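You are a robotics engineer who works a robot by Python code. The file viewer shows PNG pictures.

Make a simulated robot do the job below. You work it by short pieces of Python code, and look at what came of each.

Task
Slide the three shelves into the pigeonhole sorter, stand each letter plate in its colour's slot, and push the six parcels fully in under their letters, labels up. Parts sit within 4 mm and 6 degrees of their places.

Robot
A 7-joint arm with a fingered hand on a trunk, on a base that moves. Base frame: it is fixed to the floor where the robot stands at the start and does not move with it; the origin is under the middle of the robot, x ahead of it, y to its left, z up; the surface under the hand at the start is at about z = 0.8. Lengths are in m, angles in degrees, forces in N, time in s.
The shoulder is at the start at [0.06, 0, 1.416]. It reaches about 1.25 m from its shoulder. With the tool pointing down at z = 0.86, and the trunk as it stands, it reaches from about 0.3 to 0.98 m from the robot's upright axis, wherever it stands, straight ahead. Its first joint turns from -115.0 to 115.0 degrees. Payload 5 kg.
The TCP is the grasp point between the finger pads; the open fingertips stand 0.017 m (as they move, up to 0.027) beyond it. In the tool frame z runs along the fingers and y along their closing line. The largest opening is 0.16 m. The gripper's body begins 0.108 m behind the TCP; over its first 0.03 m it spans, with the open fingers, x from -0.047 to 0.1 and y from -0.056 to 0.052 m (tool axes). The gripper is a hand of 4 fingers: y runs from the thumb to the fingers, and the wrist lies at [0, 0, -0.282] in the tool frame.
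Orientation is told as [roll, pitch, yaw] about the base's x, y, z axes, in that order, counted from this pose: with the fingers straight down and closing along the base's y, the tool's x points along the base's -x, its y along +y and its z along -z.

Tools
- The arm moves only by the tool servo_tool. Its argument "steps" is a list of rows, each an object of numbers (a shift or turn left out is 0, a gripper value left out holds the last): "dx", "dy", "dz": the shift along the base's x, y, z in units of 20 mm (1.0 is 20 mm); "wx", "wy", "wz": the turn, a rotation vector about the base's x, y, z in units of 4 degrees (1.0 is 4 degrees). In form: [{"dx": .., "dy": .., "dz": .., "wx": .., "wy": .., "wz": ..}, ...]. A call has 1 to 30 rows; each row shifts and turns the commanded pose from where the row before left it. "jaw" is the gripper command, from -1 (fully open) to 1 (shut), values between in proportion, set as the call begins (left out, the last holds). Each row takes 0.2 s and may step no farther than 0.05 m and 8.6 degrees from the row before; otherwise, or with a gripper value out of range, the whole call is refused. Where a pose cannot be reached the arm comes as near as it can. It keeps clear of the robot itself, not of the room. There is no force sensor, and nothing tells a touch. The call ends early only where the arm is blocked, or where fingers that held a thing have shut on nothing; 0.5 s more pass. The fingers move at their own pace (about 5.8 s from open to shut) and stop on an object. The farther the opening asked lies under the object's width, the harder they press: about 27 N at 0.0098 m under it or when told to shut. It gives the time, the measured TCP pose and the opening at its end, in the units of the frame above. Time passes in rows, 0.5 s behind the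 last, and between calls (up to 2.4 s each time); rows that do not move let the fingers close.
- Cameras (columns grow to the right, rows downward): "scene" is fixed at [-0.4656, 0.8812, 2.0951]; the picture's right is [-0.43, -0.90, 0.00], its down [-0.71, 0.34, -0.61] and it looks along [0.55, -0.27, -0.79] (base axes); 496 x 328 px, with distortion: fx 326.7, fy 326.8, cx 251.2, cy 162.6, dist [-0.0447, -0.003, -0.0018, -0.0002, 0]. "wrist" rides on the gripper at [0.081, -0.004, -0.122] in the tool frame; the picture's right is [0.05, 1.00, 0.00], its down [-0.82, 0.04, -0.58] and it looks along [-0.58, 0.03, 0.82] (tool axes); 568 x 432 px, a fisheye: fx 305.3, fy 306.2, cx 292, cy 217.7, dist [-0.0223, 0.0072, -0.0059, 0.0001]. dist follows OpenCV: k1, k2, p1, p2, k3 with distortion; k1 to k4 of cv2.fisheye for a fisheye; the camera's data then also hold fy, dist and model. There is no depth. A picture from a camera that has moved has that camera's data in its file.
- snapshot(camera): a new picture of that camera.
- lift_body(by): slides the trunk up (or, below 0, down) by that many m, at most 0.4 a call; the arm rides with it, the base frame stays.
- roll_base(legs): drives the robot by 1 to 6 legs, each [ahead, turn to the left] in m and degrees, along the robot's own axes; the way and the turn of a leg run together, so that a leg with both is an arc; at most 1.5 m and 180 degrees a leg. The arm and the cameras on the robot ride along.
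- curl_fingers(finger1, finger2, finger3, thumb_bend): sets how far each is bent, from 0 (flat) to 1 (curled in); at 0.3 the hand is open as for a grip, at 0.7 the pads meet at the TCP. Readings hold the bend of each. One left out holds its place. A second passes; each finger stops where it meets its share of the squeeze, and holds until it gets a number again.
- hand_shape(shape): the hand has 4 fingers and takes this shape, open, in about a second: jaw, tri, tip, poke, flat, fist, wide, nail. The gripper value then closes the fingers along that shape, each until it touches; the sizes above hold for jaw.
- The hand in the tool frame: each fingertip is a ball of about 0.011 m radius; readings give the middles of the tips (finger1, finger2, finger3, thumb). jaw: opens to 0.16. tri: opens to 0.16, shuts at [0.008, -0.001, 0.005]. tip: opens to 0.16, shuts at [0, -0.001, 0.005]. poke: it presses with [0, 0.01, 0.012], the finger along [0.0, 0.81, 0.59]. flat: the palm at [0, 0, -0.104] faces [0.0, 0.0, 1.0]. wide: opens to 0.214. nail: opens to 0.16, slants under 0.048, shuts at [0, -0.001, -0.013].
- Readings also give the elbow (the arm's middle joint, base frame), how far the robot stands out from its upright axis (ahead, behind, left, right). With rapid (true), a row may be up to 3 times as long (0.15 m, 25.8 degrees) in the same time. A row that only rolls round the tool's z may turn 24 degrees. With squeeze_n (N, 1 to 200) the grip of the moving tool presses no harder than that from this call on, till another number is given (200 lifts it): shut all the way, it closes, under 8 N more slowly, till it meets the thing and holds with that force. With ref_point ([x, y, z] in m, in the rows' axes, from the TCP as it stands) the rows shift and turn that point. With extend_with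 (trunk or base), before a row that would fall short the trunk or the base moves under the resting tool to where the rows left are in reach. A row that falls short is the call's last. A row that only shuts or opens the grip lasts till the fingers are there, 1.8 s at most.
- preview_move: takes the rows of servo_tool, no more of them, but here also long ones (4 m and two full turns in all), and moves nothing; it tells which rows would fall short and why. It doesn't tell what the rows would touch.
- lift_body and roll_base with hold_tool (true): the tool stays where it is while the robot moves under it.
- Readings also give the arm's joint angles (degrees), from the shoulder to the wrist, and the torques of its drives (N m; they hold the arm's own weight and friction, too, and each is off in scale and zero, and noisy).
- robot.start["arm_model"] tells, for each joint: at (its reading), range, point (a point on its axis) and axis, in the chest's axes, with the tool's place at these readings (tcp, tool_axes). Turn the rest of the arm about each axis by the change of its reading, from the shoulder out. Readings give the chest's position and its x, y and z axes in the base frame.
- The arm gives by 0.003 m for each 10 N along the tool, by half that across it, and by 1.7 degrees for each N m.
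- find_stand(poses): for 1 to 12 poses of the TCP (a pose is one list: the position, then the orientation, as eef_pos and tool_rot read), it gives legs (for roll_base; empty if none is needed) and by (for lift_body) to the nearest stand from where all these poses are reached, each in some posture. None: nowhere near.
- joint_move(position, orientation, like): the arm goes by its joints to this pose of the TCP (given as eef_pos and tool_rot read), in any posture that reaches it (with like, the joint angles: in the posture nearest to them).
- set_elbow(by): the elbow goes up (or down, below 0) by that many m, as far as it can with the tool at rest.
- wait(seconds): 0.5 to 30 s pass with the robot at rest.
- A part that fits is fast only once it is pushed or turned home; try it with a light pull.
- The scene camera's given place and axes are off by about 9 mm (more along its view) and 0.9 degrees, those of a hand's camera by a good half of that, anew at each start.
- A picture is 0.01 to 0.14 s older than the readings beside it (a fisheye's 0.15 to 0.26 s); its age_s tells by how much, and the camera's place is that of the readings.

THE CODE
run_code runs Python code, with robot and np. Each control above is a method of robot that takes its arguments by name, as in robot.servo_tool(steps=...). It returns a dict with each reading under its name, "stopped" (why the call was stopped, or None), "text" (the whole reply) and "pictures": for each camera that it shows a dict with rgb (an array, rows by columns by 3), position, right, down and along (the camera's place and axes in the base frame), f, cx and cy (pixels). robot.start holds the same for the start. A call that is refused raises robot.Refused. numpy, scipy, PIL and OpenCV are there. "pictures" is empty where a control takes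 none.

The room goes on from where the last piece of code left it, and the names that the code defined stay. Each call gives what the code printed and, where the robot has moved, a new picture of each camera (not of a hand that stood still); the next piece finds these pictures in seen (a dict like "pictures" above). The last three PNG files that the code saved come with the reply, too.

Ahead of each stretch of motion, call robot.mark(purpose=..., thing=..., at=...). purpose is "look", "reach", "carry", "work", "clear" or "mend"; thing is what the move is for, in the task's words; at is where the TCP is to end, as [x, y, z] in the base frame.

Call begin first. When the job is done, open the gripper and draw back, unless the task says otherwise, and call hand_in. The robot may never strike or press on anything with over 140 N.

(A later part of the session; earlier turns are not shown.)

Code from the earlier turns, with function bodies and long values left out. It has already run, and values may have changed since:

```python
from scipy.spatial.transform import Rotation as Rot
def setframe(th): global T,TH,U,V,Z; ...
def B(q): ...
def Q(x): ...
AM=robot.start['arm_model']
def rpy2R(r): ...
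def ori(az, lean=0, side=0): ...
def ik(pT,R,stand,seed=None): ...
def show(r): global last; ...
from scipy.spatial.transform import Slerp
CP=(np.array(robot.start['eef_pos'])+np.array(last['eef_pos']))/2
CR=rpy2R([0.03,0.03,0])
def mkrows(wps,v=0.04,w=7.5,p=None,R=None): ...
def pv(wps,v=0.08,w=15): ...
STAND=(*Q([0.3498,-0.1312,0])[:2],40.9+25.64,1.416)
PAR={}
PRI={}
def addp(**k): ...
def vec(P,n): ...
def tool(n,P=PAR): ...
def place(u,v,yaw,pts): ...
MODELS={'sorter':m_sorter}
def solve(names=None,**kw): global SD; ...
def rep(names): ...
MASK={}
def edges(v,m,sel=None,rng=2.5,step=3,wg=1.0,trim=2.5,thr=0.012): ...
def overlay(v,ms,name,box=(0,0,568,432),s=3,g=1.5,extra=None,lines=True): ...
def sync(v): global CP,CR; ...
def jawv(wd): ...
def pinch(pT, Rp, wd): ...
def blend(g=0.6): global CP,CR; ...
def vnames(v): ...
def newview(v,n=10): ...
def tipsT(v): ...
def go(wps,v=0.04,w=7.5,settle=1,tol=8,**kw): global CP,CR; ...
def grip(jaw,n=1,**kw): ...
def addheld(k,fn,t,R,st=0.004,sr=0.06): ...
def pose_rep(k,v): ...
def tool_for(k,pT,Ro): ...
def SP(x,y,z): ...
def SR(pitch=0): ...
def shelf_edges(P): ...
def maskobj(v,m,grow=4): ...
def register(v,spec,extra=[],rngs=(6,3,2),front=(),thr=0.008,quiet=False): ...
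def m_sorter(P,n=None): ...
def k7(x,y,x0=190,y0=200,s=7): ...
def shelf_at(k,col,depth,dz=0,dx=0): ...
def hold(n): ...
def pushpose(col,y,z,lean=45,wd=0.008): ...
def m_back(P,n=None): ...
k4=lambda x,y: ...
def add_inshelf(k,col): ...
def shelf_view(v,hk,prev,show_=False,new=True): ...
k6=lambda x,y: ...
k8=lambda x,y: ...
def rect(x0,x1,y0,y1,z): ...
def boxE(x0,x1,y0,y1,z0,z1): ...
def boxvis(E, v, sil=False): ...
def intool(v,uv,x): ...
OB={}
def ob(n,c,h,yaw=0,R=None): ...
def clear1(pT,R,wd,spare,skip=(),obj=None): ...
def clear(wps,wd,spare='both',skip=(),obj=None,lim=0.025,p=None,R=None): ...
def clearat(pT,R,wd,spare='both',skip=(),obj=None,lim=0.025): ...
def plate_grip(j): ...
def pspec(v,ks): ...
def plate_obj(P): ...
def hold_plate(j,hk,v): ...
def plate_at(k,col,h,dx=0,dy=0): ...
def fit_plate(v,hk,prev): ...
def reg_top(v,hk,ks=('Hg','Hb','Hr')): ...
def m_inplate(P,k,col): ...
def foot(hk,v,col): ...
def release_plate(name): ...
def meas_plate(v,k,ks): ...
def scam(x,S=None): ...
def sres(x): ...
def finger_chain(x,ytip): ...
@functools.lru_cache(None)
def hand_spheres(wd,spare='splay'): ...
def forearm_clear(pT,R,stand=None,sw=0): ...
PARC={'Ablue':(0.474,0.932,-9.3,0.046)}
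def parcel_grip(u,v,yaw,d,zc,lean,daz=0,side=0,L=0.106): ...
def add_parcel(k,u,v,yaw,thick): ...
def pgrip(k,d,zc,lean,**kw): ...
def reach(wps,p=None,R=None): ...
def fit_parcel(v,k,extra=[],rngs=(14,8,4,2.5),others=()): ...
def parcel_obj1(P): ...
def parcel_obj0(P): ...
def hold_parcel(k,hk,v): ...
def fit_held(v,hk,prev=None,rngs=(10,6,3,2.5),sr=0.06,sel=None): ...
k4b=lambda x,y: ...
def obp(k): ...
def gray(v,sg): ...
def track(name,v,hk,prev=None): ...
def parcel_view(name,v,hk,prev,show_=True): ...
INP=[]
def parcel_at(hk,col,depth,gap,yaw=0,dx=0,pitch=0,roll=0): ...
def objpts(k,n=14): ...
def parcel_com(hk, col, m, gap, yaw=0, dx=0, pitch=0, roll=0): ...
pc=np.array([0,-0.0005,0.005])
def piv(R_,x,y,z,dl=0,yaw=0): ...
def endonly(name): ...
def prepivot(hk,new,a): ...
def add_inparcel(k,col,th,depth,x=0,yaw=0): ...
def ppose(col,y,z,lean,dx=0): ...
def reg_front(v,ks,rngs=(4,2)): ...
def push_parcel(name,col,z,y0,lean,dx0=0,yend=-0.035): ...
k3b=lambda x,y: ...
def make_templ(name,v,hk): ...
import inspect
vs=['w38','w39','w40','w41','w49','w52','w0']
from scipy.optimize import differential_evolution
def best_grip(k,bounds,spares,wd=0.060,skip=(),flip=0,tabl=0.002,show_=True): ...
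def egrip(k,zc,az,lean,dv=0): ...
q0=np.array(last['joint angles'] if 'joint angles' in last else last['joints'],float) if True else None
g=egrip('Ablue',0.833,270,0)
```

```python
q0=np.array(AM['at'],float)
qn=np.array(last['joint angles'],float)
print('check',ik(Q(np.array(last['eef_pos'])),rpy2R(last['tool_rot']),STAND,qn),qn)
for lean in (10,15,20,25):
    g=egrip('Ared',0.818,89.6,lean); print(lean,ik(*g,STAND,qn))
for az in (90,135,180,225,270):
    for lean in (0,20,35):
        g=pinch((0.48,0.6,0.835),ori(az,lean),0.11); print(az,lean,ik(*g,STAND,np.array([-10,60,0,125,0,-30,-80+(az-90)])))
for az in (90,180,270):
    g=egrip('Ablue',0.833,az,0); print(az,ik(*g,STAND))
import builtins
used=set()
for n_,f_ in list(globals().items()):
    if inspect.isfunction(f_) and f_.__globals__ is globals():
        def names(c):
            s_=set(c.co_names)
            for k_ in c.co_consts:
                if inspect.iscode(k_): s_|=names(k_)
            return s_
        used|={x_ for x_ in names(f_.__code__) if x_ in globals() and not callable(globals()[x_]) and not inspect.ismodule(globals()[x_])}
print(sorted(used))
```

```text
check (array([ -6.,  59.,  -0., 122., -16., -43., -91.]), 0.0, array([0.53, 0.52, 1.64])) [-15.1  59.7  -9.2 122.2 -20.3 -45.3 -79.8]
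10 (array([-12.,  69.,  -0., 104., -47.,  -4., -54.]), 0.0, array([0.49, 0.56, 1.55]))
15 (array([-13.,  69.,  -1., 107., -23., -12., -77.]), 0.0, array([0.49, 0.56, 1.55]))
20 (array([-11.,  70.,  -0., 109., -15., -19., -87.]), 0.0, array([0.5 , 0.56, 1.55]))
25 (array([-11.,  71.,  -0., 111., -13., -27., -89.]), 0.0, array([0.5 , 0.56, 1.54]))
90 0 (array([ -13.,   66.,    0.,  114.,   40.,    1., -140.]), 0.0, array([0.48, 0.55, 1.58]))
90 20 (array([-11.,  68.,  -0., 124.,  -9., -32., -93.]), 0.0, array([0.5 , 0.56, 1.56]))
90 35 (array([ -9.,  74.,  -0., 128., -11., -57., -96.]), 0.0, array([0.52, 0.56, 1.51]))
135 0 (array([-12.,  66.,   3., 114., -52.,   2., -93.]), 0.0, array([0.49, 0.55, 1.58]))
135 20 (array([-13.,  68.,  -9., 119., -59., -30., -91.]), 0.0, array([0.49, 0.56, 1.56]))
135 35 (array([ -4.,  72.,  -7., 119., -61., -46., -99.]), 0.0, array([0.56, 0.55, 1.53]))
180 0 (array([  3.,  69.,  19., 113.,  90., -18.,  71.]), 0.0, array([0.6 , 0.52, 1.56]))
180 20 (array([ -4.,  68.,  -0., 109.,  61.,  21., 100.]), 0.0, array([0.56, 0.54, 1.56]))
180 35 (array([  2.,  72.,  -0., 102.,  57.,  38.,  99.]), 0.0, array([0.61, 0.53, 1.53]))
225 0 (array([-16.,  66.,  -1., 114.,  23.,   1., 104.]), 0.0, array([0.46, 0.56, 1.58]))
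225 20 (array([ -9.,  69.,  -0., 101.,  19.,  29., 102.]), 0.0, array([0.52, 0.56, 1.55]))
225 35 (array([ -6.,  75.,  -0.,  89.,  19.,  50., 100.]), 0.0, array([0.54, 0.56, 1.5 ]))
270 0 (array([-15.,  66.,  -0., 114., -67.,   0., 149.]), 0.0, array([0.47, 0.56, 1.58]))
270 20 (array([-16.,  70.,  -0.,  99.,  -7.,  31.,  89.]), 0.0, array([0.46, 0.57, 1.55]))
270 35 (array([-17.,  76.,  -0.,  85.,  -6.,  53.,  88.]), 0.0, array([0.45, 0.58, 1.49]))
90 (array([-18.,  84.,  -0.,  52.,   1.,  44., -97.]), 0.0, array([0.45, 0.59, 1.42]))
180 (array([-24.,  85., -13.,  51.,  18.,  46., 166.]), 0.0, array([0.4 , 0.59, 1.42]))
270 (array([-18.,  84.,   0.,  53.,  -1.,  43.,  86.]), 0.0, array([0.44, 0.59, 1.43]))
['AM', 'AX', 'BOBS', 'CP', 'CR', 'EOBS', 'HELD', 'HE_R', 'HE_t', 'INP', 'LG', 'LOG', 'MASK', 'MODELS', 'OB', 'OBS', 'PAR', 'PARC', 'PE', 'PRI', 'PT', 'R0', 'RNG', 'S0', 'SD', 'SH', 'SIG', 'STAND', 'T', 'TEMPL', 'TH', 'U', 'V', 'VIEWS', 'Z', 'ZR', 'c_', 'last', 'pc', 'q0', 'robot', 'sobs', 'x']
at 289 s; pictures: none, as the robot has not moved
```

```python
blend()
gA=egrip('Ared',0.818,89.6,16); pre=(gA[0]+[0,-0.003,0.034],gA[1])
path=[(Q(CP)+[0,-0.03,0],None,0.010),(pre[0],pre[1],0.0068)]
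clear(path[1:],0.128,'splay',p=B(path[0][0]),R=CR); reach(path); print(len(mkrows(path)[0]))
robot.mark(purpose='reach',thing='thin parcel A',at=B(gA[0]).tolist())
r=go(path,settle=3,jaw=jawv(0.128))
newview('w94'); print(r['fingertips'])
overlay('w94',['Ared','rack','sorter'],'a.png',(0,0,568,432),2,g=2)
```

```text
clear: Ared 22(thumb@1.0), board 25(f3@1.0)
reach 0.516..0.620 forearm {}
20
t 294.1 stop None tcpT [0.5078 0.7085 0.8556] rot [0.9, -16.4, 64.0] w 0.1278 q [-13.8, 65.8, -2.4, 109.8, -26.7, -12.9, -73.3]
   err mm [ 1.   4.9 -1.2] deg [0.4  0.04 0.05] tq [-1.3, -46.35, 1.26, -4.76, -0.21, -0.75, 0.5]
[[0.03, 0.1248, -0.0155], [-0.0006, 0.0735, 0.0069], [-0.03, 0.1248, -0.0147], [0.0003, -0.0759, 0.0037]]
at 294 s; pictures: scene, wrist, a.png
```

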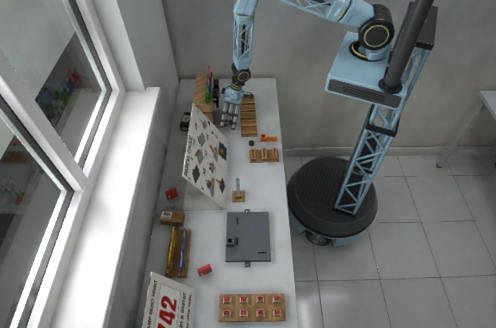

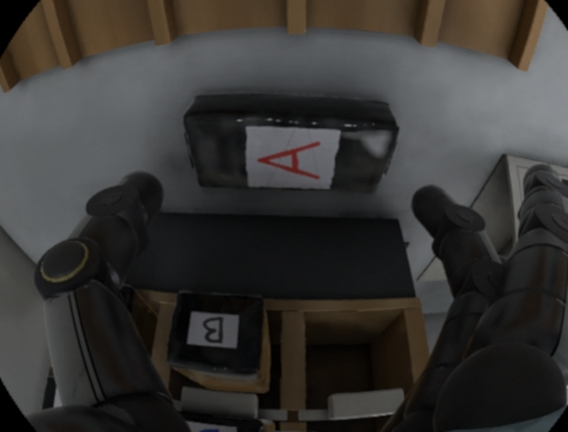

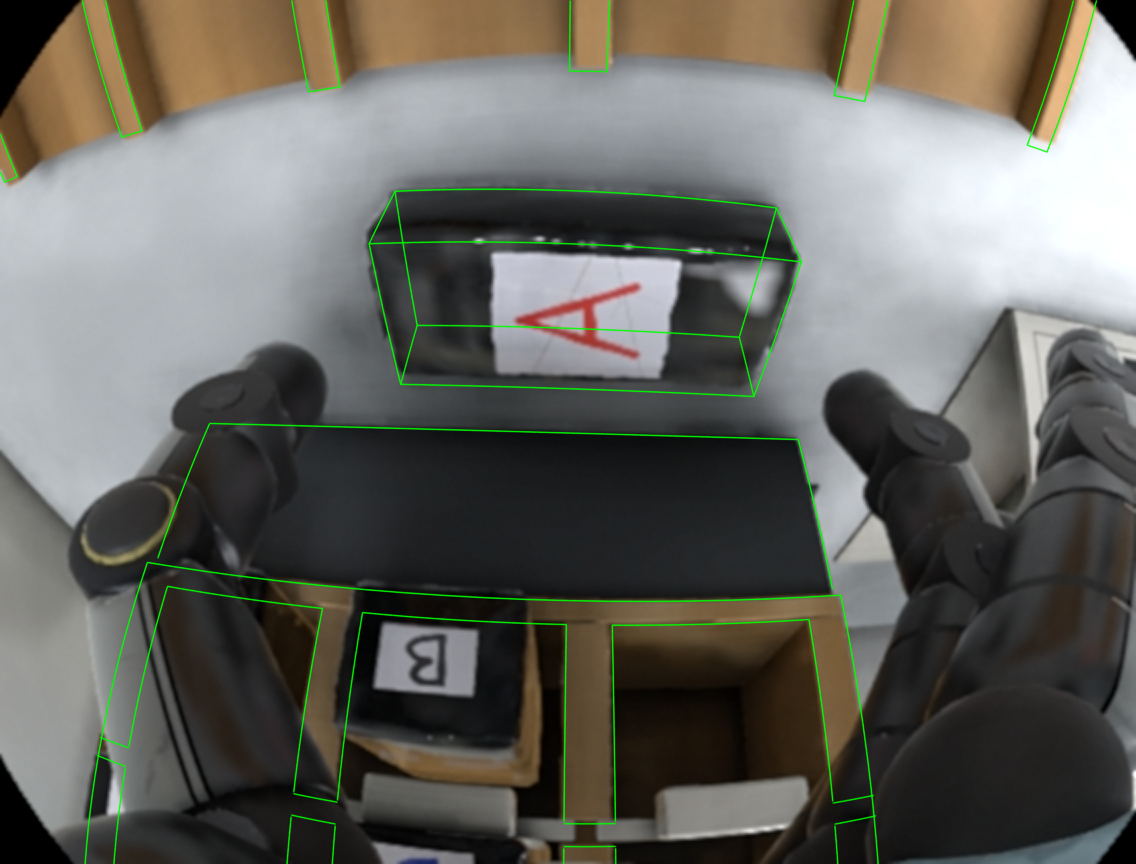

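```python
reg_front('w94',INP); sync('w94'); fit_parcel('w94','Ared',rngs=(4,2.5)); obp('Ared')
gA=egrip('Ared',0.818,np.degrees(PAR['Aredy'])-90,15)
gA=(gA[0]+[-0.001,0,0],gA[1])
clear([gA],0.128,'splay')
go([gA],v=0.011,settle=1,jaw=jawv(0.124))
r=grip(jawv(0.099),3,squeeze_n=12)
newview('w95'); overlay('w95',['Ared','rack'],'a.png',(100,60,480,320),3,g=2)
```

```text
rms 0.601 106
rms 0.509 105
tool [0.5074 0.7086 0.8573] vs cmd [0.5 5.  0.5] [ 0.39 -0.12  0.06] vs read [-0.7  0.1  0.8]
rms 0.917 59
rms 0.75 52
Ared 0.507 0.708 179.6

clear: table 5(thumb@1.0), Ared 7(thumb@1.0), board 18(f3@1.0)
t 295.6 stop None tcpT [0.5047 0.7055 0.8227] rot [1.1, -14.9, 64.0] w 0.1239 q [-13.5, 69.5, -1.9, 106.8, -27.1, -12.1, -72.9]
   err mm [-1.  -1.2 -0.1] deg [-0.1   0.24  0.1 ] tq [-2.2, -47.17, 2.52, -3.21, 0.09, -0.83, 0.55]
t 297.3 stop None tcpT [0.5047 0.7055 0.8226] rot [1.1, -14.9, 64.0] w 0.1056 q [-13.5, 69.5, -2.0, 106.8, -27.1, -12.1, -72.9]
   tips [[0.0295, 0.1001, 0.0022], [0.0002, 0.0632, 0.0057], [-0.0304, 0.1037, 0.0012], [0.0001, -0.0667, 0.0046]]
at 297 s; pictures: scene, wrist, a.png
```

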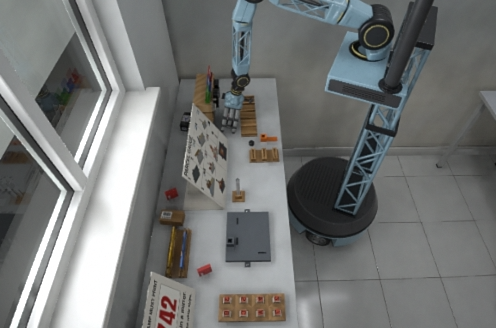

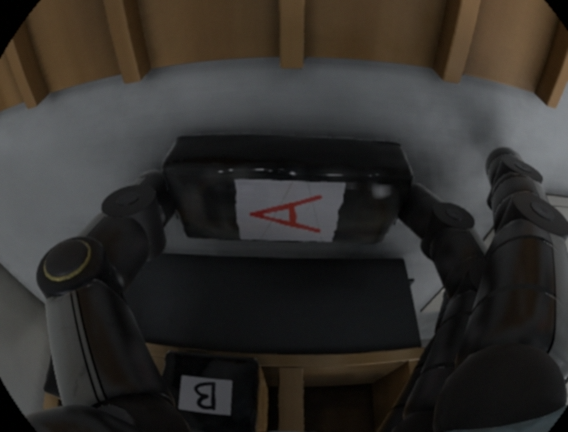

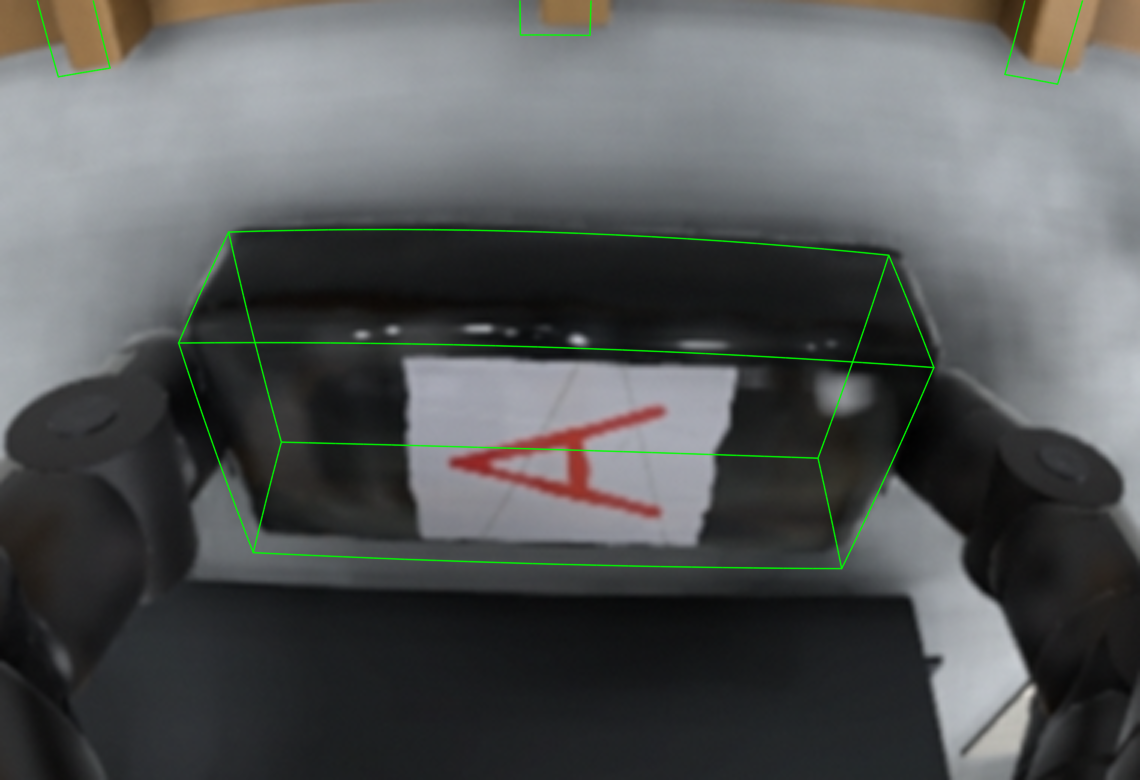

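```python
spot=Q(place(PAR['ku'],PAR['kv'],PAR['ky'],(-0.06,0,0.816))); print(spot)
dl=np.array([spot[0]-PAR['Aredu'],spot[1]-PAR['Aredv'],0.016]); p0=Q(CP)
path=[(p0+[0,-0.005,0.02],None,0.01),(p0+[dl[0]*0.25,-0.028,0.036],None,0.016),(p0+[dl[0],dl[1]+0.008,0.034],None,0.022),(p0+dl+[0,0,0.008],None,0.012),(p0+dl+[0,0,-0.0005],None,0.005)]
clear(path,0.106,'hold',skip=('Ared',)); reach(path)
robot.mark(purpose='carry',thing='thin parcel A',at=B(path[-1][0]).tolist())
r=go(path,settle=2)
newview('w96'); PAR['Aredu'],PAR['Aredv']=spot[:2]; PRI['Aredu'],PRI['Aredv']=spot[:2]
def raise_parcel(k,z0):
    th=PARC[k]; MODELS[k]=lambda P,n: place(P[k+'u'],P[k+'v'],P[k+'y'],boxE(-P['aL'],P['aL'],-P['aW'],P['aW'],z0,z0+P['aH%d'%th]))
raise_parcel('Ared',0.816)
overlay('w96',['Ared','rack'],'a.png',(100,60,480,320),3,g=2)
```

```text
[0.4798 0.5987 0.816 ]
clear: rib0 5(f1@1.0), table 9(f1@0.04), rib3 15(thumb@1.0), rackb 16(f1@1.0), rib2 22(thumb@1.0), orange 22(f1@1.0), rib1 25(f2@1.0)
reach 0.534..0.635 forearm {}
t 300.4 stop None tcpT [0.4788 0.5955 0.8391] rot [1.3, -15.0, 64.1] w 0.1164 q [-19.3, 67.3, -7.0, 122.4, -21.4, -26.0, -75.2]
   err mm [ 0.3 -1.9  0.8] deg [0.   0.43 0.26] tq [-0.56, -39.38, -0.08, -0.39, -0.06, -0.32, 0.12]
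at 300 s; pictures: scene, wrist, a.png
```

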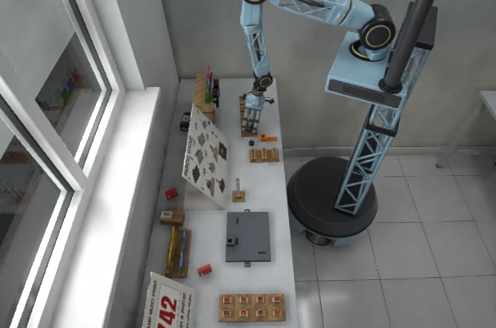

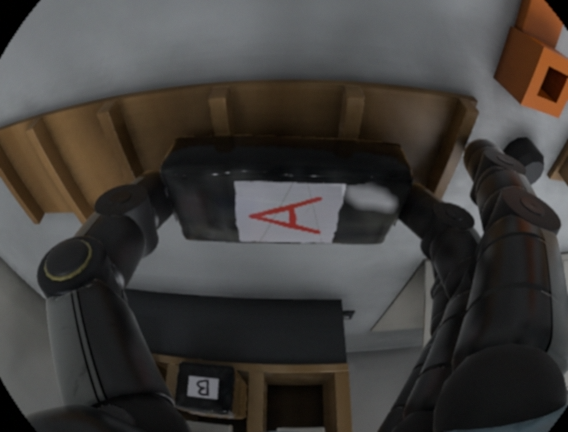

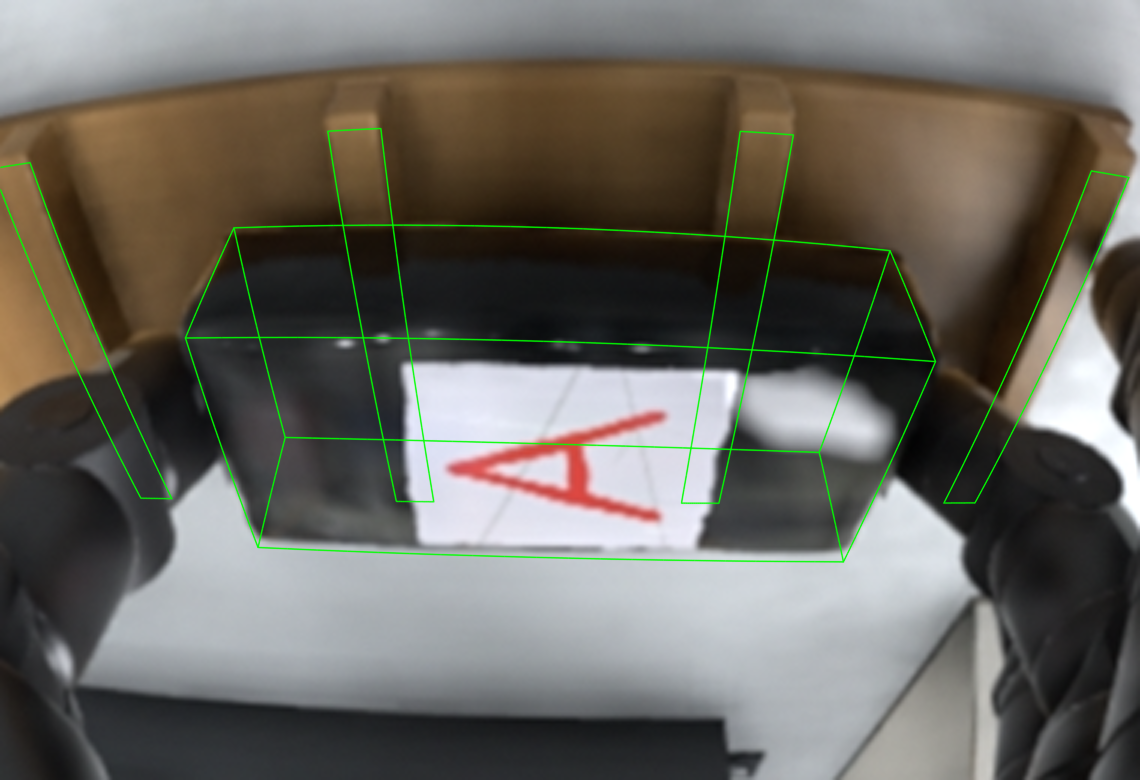

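```python
print(last['fingertips'])
def obr(k): ob(k,(PAR[k+'u'],PAR[k+'v'],0.816+PAR['aH%d'%PARC[k]]/2),(0.054,0.025,PAR['aH%d'%PARC[k]]/2),np.degrees(PAR[k+'y']))
PAR['Aredv']-=0.001; obr('Ared')
gS=pgrip('Ared',0.016,0.833,38); print(ik(*gS,STAND,np.array([-5,70,0,105,-120,-38,-80.])))
clearat(*gS,0.063,'both',skip=('Ared',))
p0=Q(CP); pin=Q(CP+CR@pc); pe=Q(B(gS[0])+gS[1]@pc)+[0.004,0,0.034]
path=[(p0+[0,0,0.034],None,0.012)]
for s_ in np.linspace(0,1,5)[1:]:
    path.append(pinch((pin+[0,0,0.036])*(1-s_)+pe*s_,ori(89.6+90*s_,15+23*s_),0.05))
clear(path[:1],0.122,'splay'); clear(path[1:],0.09,'splay',p=B(path[0][0]),R=CR); reach(path); print(len(mkrows(path)[0])); pv(path)
```

```text
[[0.0292, 0.0949, 0.0047], [0.0002, 0.0632, 0.0057], [-0.0298, 0.0947, 0.0047], [0.0001, -0.0667, 0.0046]]
(array([   6.,   74.,   -1.,   98., -129.,  -43.,  -79.]), 0.0, array([0.64, 0.52, 1.51]))
clear: rib2 4(thumb@1.0), table 8(f1@1.0), rackb 16(thumb@1.0)
clear: Ared 5(thumb@0.17), rib3 14(thumb@0.17), rib0 16(f2@0.17), rackb 22(thumb@0.17), knob 24(f1@0.17)
clear: Ared 12(thumb@0.02)
reach 0.518..0.679 forearm {}
19
every row is in reach
fingertips at the last pose, as now bent (base frame): [[0.709, 0.215, 0.85], [0.701, 0.255, 0.867], [0.668, 0.237, 0.888], [0.757, 0.372, 0.865]]
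at 300 s; pictures: scene, wrist
```

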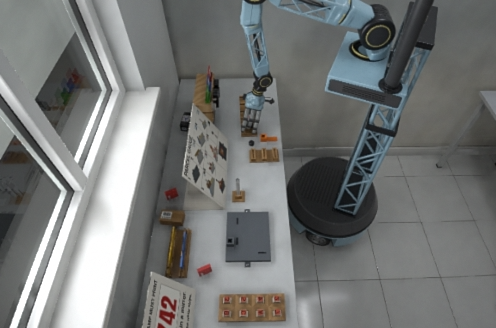

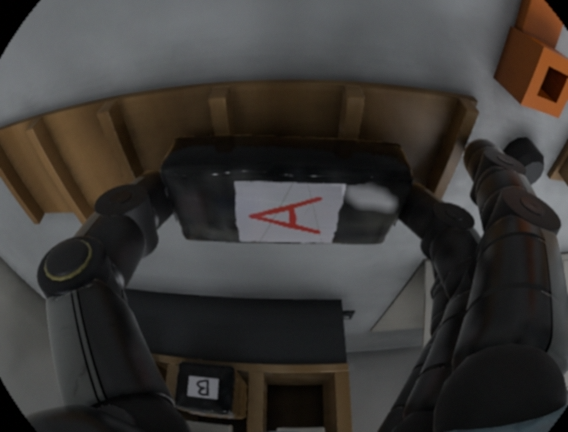

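```python
robot.mark(purpose='clear',thing='thin parcel A',at=B(path[0][0]).tolist())
r=grip(jawv(0.124),2)
ft=np.array(r['fingertips']); assert ft[1,1]-ft[3,1]>0.141, ft
go(path[:1],settle=0)
robot.mark(purpose='reach',thing='thin parcel A',at=B(gS[0]).tolist())
r=go(path[1:],w=8,settle=3,jaw=jawv(0.064))
newview('w97'); print(r['fingertips'])
fit_parcel('w97','Ared',rngs=(8,4,2.5))
overlay('w97',['Ared','rack'],'a.png',(100,40,480,300),3,g=2)
```

```text
t 302.1 stop None tcpT [0.4793 0.5964 0.8379] rot [1.0, -14.9, 64.1] w 0.1253 q [-19.6, 67.4, -7.2, 122.3, -21.0, -26.0, -75.3]
   tips [[0.0302, 0.1249, -0.0149], [0.0, 0.0726, 0.0062], [-0.0302, 0.123, -0.0146], [-0.0008, -0.0753, 0.0047]]
t 303.3 stop None tcpT [0.4781 0.5964 0.8715] rot [1.0, -14.9, 64.1] w 0.1238 q [-19.6, 63.2, -7.1, 125.0, -21.9, -24.5, -74.8]
   err mm [-0.5 -1.  -0.8] deg [-0.1   0.14  0.18] tq [-1.35, -40.44, 1.31, -0.95, -0.03, -0.61, 0.42]
t 306.4 stop None tcpT [0.5242 0.5962 0.8706] rot [1.9, -38.2, 153.8] w 0.0649 q [-4.8, 72.0, -13.6, 100.7, -115.9, -53.1, -85.7]
   err mm [ 0.1 -1.2 -0.3] deg [-0.28  0.2   0.06] tq [-2.92, -47.16, -1.6, -3.78, 0.03, -1.42, 0.33]
[[0.0304, 0.1255, -0.0151], [-0.0001, 0.0416, 0.0065], [-0.0303, 0.1245, -0.0153], [0.0, -0.0455, 0.0037]]
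rms 2.837 67
rms 0.935 71
rms 0.705 68
Ared 0.4738 0.5993 177.8
at 306 s; pictures: scene, wrist, a.png
```

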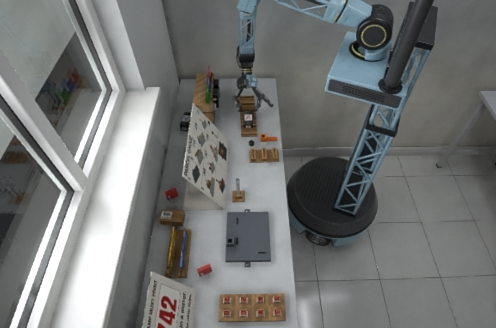

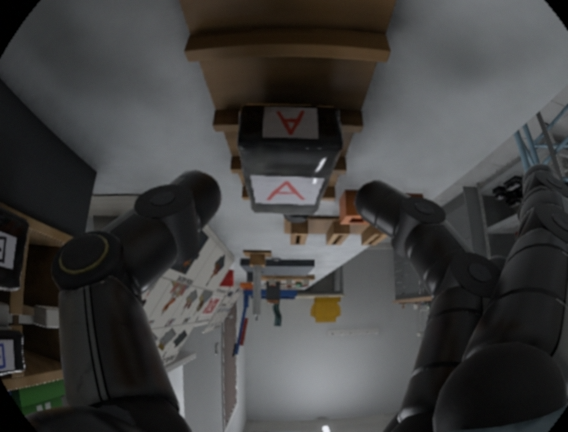

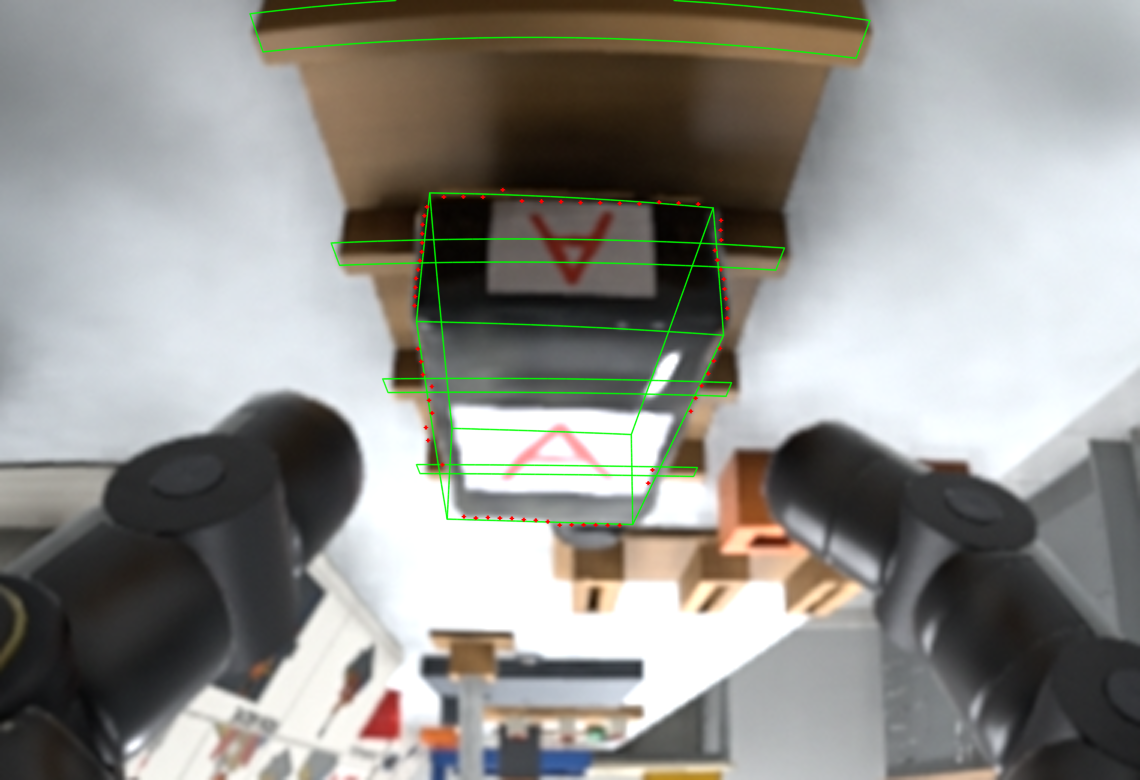

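```python
addp(kw=(0.0435,0.002))
MODELS['rack']=lambda P,n: place(P['ku'],P['kv'],P['ky'],sum([rect(x_-0.004,x_+0.004,-P['kw'],P['kw'],P['kz']) for x_ in np.arange(-0.15,0.151,0.06)],[]))
vs=['w94','w96','w97','w39','w66','w44']
for rg in (4,2.5,2):
    for v in vs:
        m=MASK[v].copy()
        if v in('w96','w97'): MASK[v]=m|maskobj(v,'Ared',5)
        edges(v,'rack',rng=rg,thr=0.01,wg=0.6); MASK[v]=m
    solve(['ku','kv','ky','kz','kw']+vnames('w96')+vnames('w97'),pts=False,ekeys=[(v,'rack') for v in vs],bkeys=[])
rep(['ku','kv','ky','kz','kw']); print(Q(vec(PAR,'w97t'))*1000,Q(vec(PAR,'w96t'))*1000)
KZ=PAR['kz']; raise_parcel('Ared',KZ); fit_parcel('w97','Ared',rngs=(6,3,2))
overlay('w97',['Ared','rack'],'a.png',(160,20,420,240),4,g=1.6)
```

```text
rms 0.612 581
rms 0.311 693
rms 0.295 703
ku 0.5388(0.1); kv 0.5993(0.2); ky 0.0413(1.6); kz 0.8173(0.1); kw 0.0441(0.2)
[ 0.6034 -0.089  -0.1411] [-0.3728  0.4881  1.0975]
rms 1.091 78
rms 0.801 72
rms 0.596 69
Ared 0.4768 0.6006 176.2
at 306 s; pictures: a.png
```

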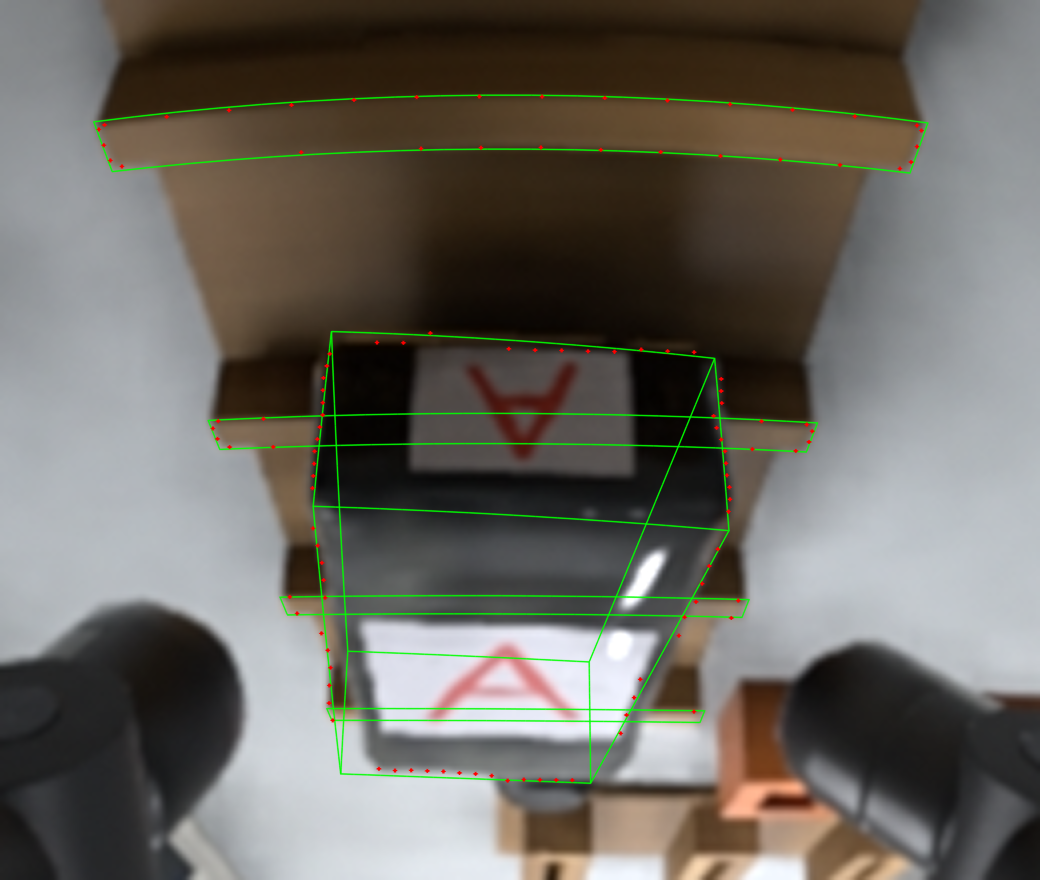

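```python
KZ=0.818; raise_parcel('Ared',KZ)
for i,x_ in enumerate(np.arange(-0.15,0.151,0.06)):
    ob('rib%d'%i,Q(place(PAR['ku'],PAR['kv'],PAR['ky'],(x_,0,0.809))),(0.004,0.044,0.009),np.degrees(PAR['ky']))
def obr(k): ob(k,(PAR[k+'u'],PAR[k+'v'],KZ+PAR['aH%d'%PARC[k]]/2),(0.054,0.025,PAR['aH%d'%PARC[k]]/2),np.degrees(PAR[k+'y']))
PAR['Aredy']=np.radians(179.6); PAR['Aredu']=0.4785; PAR['Aredv']=0.598
for rg in (2.5,2):
    edges('w97','Ared',sel=boxvis(MODELS['Ared'](PAR,'w97'),'w97',True),rng=rg,trim=5,thr=0.02,wg=0.6)
    solve(['Aredu','Aredv'],pts=False,ekeys=[('w97','Ared')],bkeys=[])
print(PAR['Aredu'],PAR['Aredv']); obr('Ared')
overlay('w97',['Ared'],'a.png',(160,20,420,240),4,g=1.6)
sync('w97')
gS=pgrip('Ared',0.015,0.835,38); clear([gS],0.064,'splay')
```

```text
rms 0.671 71
rms 0.532 69
0.4777682723603848 0.5978228513092493
clear: rib2 5(thumb@1.0), Ared 7(thumb@1.0), rackb 18(thumb@1.0), table 22(thumb@1.0)
at 306 s; pictures: a.png
```

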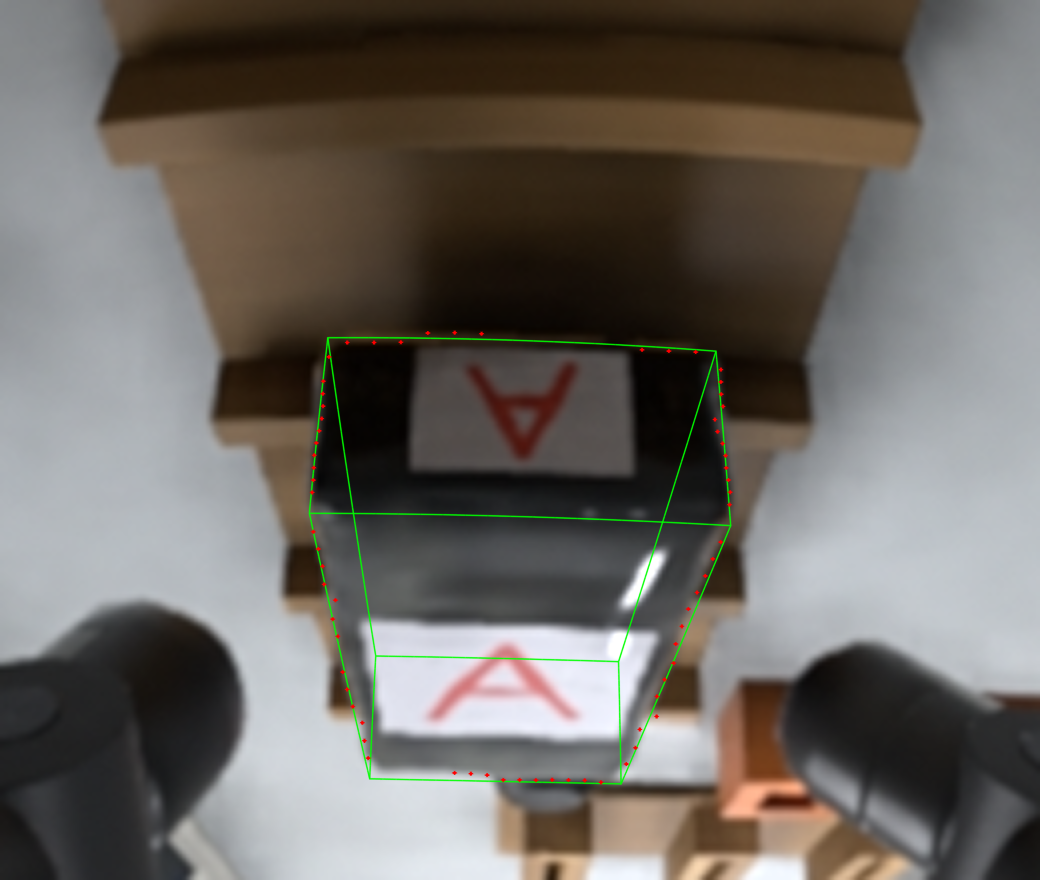

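```python
go([gS],v=0.011,settle=1)
r=grip(jawv(0.042),3,squeeze_n=13)
newview('w98')
m=MASK['w98'].copy(); MASK['w98']=m|maskobj('w98','Ared',6); register('w98',{'rack':None},rngs=(4,2)); MASK['w98']=m
for rg in (5,3,2):
    edges('w98','Ared',sel=boxvis(MODELS['Ared'](PAR,'w98'),'w98',True),rng=rg,trim=5,thr=0.02,wg=0.6)
    solve(['Aredu','Aredv'],pts=False,ekeys=[('w98','Ared')],bkeys=[])
print(PAR['Aredu'],PAR['Aredv'],tipsT('w98'))
overlay('w98',['Ared'],'a.png',(150,70,430,300),4,g=1.6)
```

```text
t 307.7 stop None tcpT [0.5186 0.5971 0.8381] rot [1.2, -37.7, 154.1] w 0.0649 q [-4.5, 75.1, -12.5, 98.9, -114.3, -51.3, -87.2]
   err mm [-0.5 -0.3 -0.8] deg [ 0.27 -0.3  -0.07] tq [-2.72, -46.27, -1.18, -5.72, -0.01, -1.62, 0.48]
t 309.6 stop None tcpT [0.5185 0.5972 0.8384] rot [1.5, -37.8, 154.0] w 0.0493 q [-4.5, 75.1, -12.6, 98.8, -114.4, -51.5, -87.0]
   tips [[0.0297, 0.1068, -0.001], [0.0004, 0.0352, 0.0057], [-0.0299, 0.1038, -0.0013], [0.0, -0.0361, 0.0046]]
rms 0.898 37
rms 0.691 38
tool [0.519  0.5971 0.839 ] vs cmd [-0.1 -0.2  0.1] [ 0.11 -0.2   0.05] vs read [ 0.6 -0.1  0.5]
rms 1.494 61
rms 1.005 55
rms 0.67 39
0.475099942371364 0.5966105191519744 [[0.5442 0.4903 0.8237]
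 [0.5162 0.5618 0.835 ]
 [0.4973 0.4935 0.8604]
 [0.5158 0.6331 0.8347]]
at 310 s; pictures: scene, wrist, a.png
```

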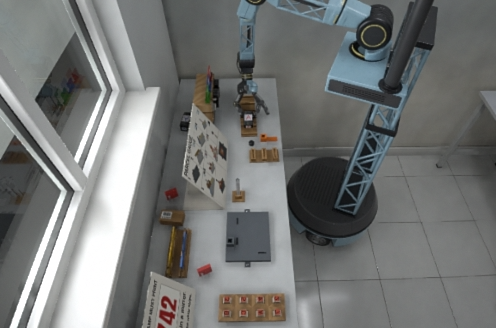

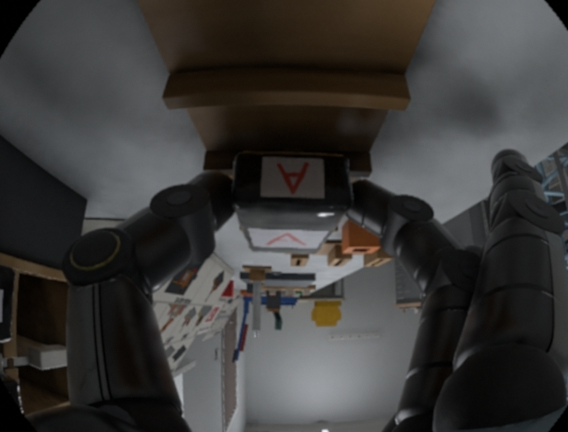

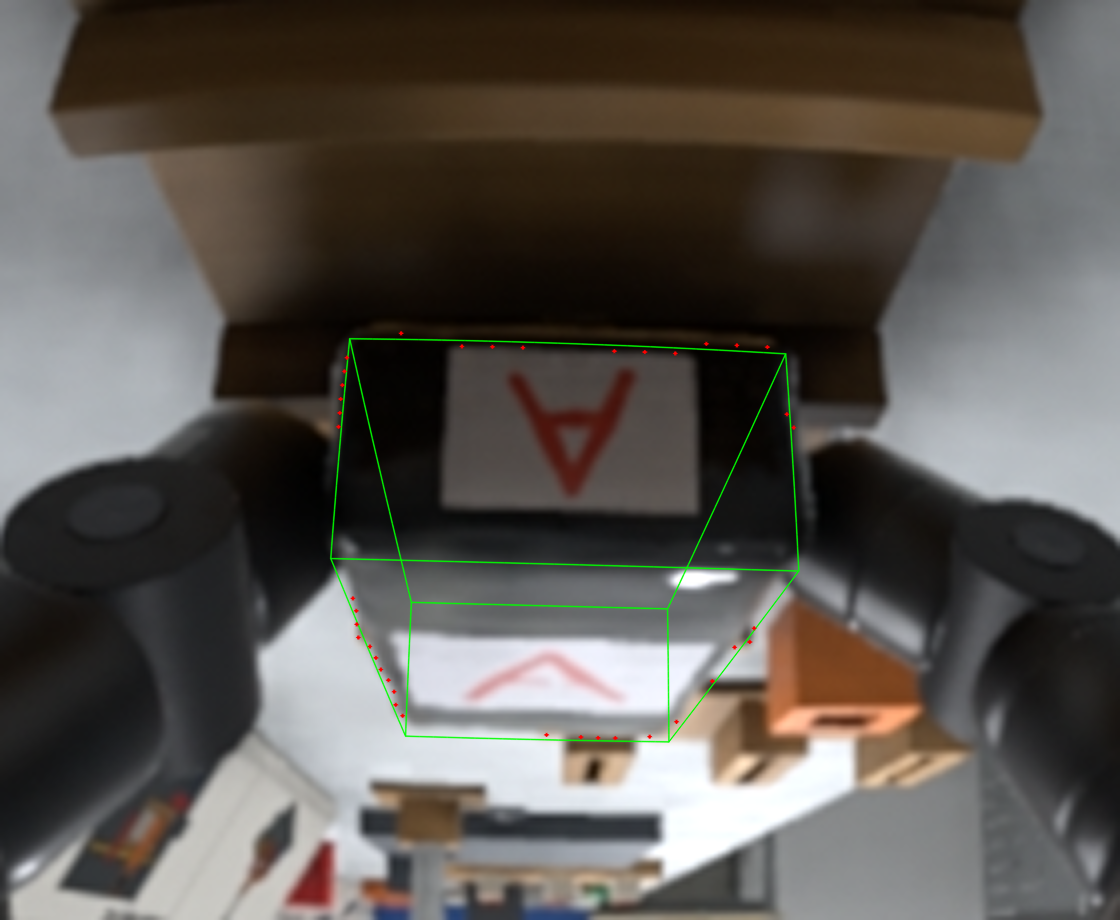

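```python
def hold_parcel(k,hk,v,dz=0):
    t,R=tool(v); th=PARC[k]; o=place(PAR[k+'u'],PAR[k+'v'],PAR[k+'y'],(0.021-PAR['aL'],0,dz+(0.83 if th else 0.82))); Ro=T@Rot.from_euler('z',PAR[k+'y']-np.pi/2).as_matrix()
    addheld(hk,parcel_obj1 if th else parcel_obj0,R.T@(o-t),R.T@Ro,st=0.002,sr=0.05)
PAR['Aredu']=0.4762
hold_parcel('Ared','h98','w98',KZ-0.8); make_templ('Ared','w98','h98'); prepivot('h98','h98p',2.0); sync('w98')
OB.pop('Ared')
e=parcel_at('h98p',-1,-0.024,0.0062); p0=Q(CP); sl=Slerp([0,1],Rot.from_matrix([CR,e[1]]))
path=[(p0+[0,0,0.024],None,0.008),(p0+[-0.006,0,0.06],sl(0.2).as_matrix(),0.016),(np.array([0.470,0.632,0.96]),sl(0.82).as_matrix(),0.02),(*e,0.016)]
clear(path,0.05,'hold',obj=objpts('h98p'),lim=0.04); reach(path); print(e[0],ik(*e,STAND,np.array([-13,57,-8,124,-25,-42,-78.])))
clearat(*parcel_at('h98p',-1,0.048,0.001),0.06,'both',lim=0.05); clearat(*ppose(-1,-0.04,0.9618,42),0.014,'splay',lim=0.05)
robot.mark(purpose='carry',thing='thin parcel A',at=B(e[0]).tolist())
go(path,settle=3)
parcel_view('Ared','w99','h99','h98p',True)
```

```text
clear: rib1 4(obj@0.02), rib2 6(obj@0.02), tab-1 10(obj@1.0), table 16(f1@0.02), rackb 17(obj@0.02), roofb 25(obj@1.0), shelves 25(obj@1.0), wall1 25(obj@1.0), wall0 25(obj@1.0), B0 30(obj@1.0), rib0 30(obj@0.02), holders 34(obj@1.0), rib3 34(obj@0.02), tab0 36(obj@1.0)
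reach 0.457..0.685 forearm {}
[0.4628 0.6615 0.9755] (array([-13.,  57.,  -0., 134., -11., -50., -91.]), 0.0, array([0.48, 0.52, 1.65]))
clear: B0 8(thumb@1.0), tab0 25(thumb@1.0), tab-1 29(thumb@1.0), wall1 32(thumb@1.0), wall0 34(f2@1.0), B1 34(thumb@1.0), shelves 35(thumb@1.0), roofb 36(thumb@1.0), board 39(f3@1.0), holders 47(thumb@1.0)
clear: tab-1 16(thumb@1.0), B0 24(thumb@1.0), wall1 30(thumb@1.0), shelves 30(thumb@1.0), wall0 31(f2@1.0), roofb 34(thumb@1.0), tab0 36(thumb@1.0), B1 41(thumb@1.0), holders 45(thumb@1.0), board 45(f3@1.0)
t 313.8 stop None tcpT [0.4612 0.6598 0.9741] rot [1.7, -39.9, 64.5] w 0.0493 q [-10.4, 57.2, 2.6, 133.8, -9.9, -50.2, -94.1]
   err mm [-1.6 -1.6 -1.4] deg [0.1  0.19 0.21] tq [-2.05, -39.81, 2.53, -1.07, -0.22, -1.82, 0.42]
h99 match rms 0.27 in-hand change mm [-0.5  0.1  0.9] deg [-0.3 -0.1 -0.1] | pos [0.4598 0.6708 0.9743] rot [0.3 0.3 0.5]
rms 0.894 92
rms 0.404 90
rms 0.345 89
tool [0.4617 0.6593 0.9752] vs cmd [-1.1 -2.1 -0.3] [0.13 0.16 0.17] vs read [ 0.9  0.1 -0.4]
nose bottom [-0.0818 -0.0251  0.9543] rear bottom [-0.081  -0.1316  0.9538]
at 314 s; pictures: scene, wrist, a.png
```

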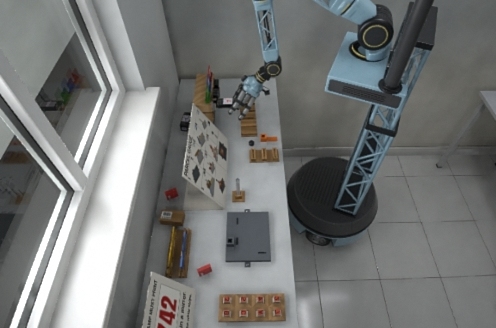

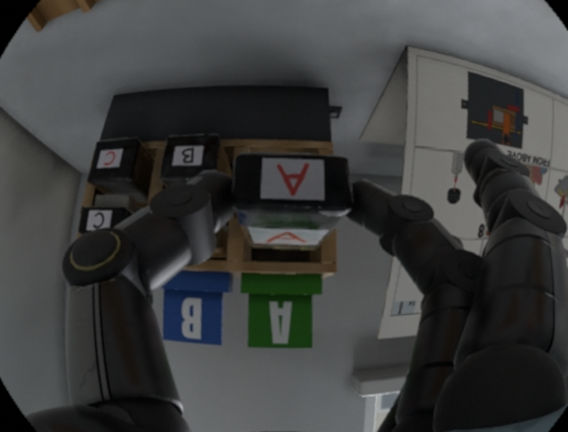

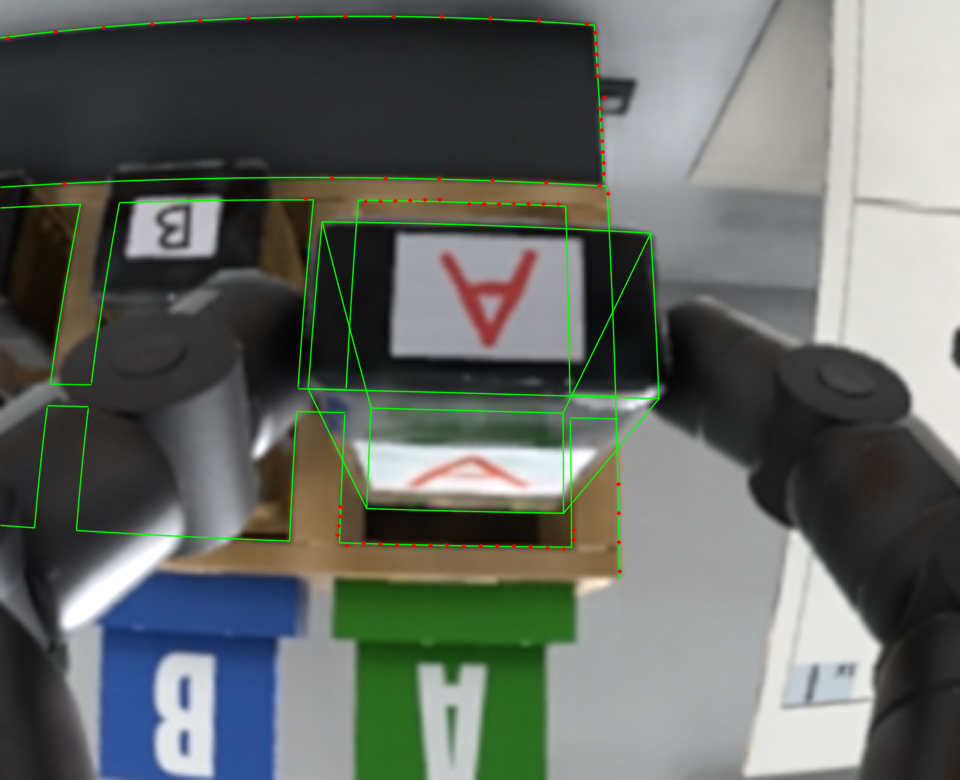

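```python
sync('w99')
path=[(*parcel_at('h99',-1,0.012,0.0062),0.008),(*parcel_at('h99',-1,0.038,0.004),0.009),(*parcel_at('h99',-1,0.048,0.001),0.005)]
clear(path,0.05,'hold')
robot.mark(purpose='work',thing='thin parcel A',at=B(path[-1][0]).tolist())
go(path,settle=3)
parcel_view('Ared','w100','h100','h99',True); sync('w100')
```

```text
clear: B0 12(thumb@1.0)
t 316.6 stop None tcpT [0.4626 0.7341 0.9684] rot [1.2, -39.7, 64.4] w 0.0493 q [-11.7, 57.7, 3.4, 124.4, -8.0, -41.4, -93.5]
   err mm [-0.2  1.5 -2.3] deg [ 0.02 -0.04  0.03] tq [-3.49, -42.9, 3.71, -3.24, -0.08, -1.7, 0.63]
h100 match rms 0.45 in-hand change mm [0.  0.  0.3] deg [ 1.1  0.4 -0.4] | pos [0.4614 0.7464 0.9675] rot [-0.3 -1.2 -0.3]
rms 0.644 130
rms 0.382 130
rms 0.337 131
tool [0.4626 0.7346 0.9695] vs cmd [-0.2  2.1 -1.2] [ 0.11 -0.15 -0.04] vs read [0.3 0.1 0.3]
nose bottom [-0.0791  0.0502  0.9474] rear bottom [-0.0798 -0.0562  0.948 ]
at 317 s; pictures: scene, wrist, a.png
```

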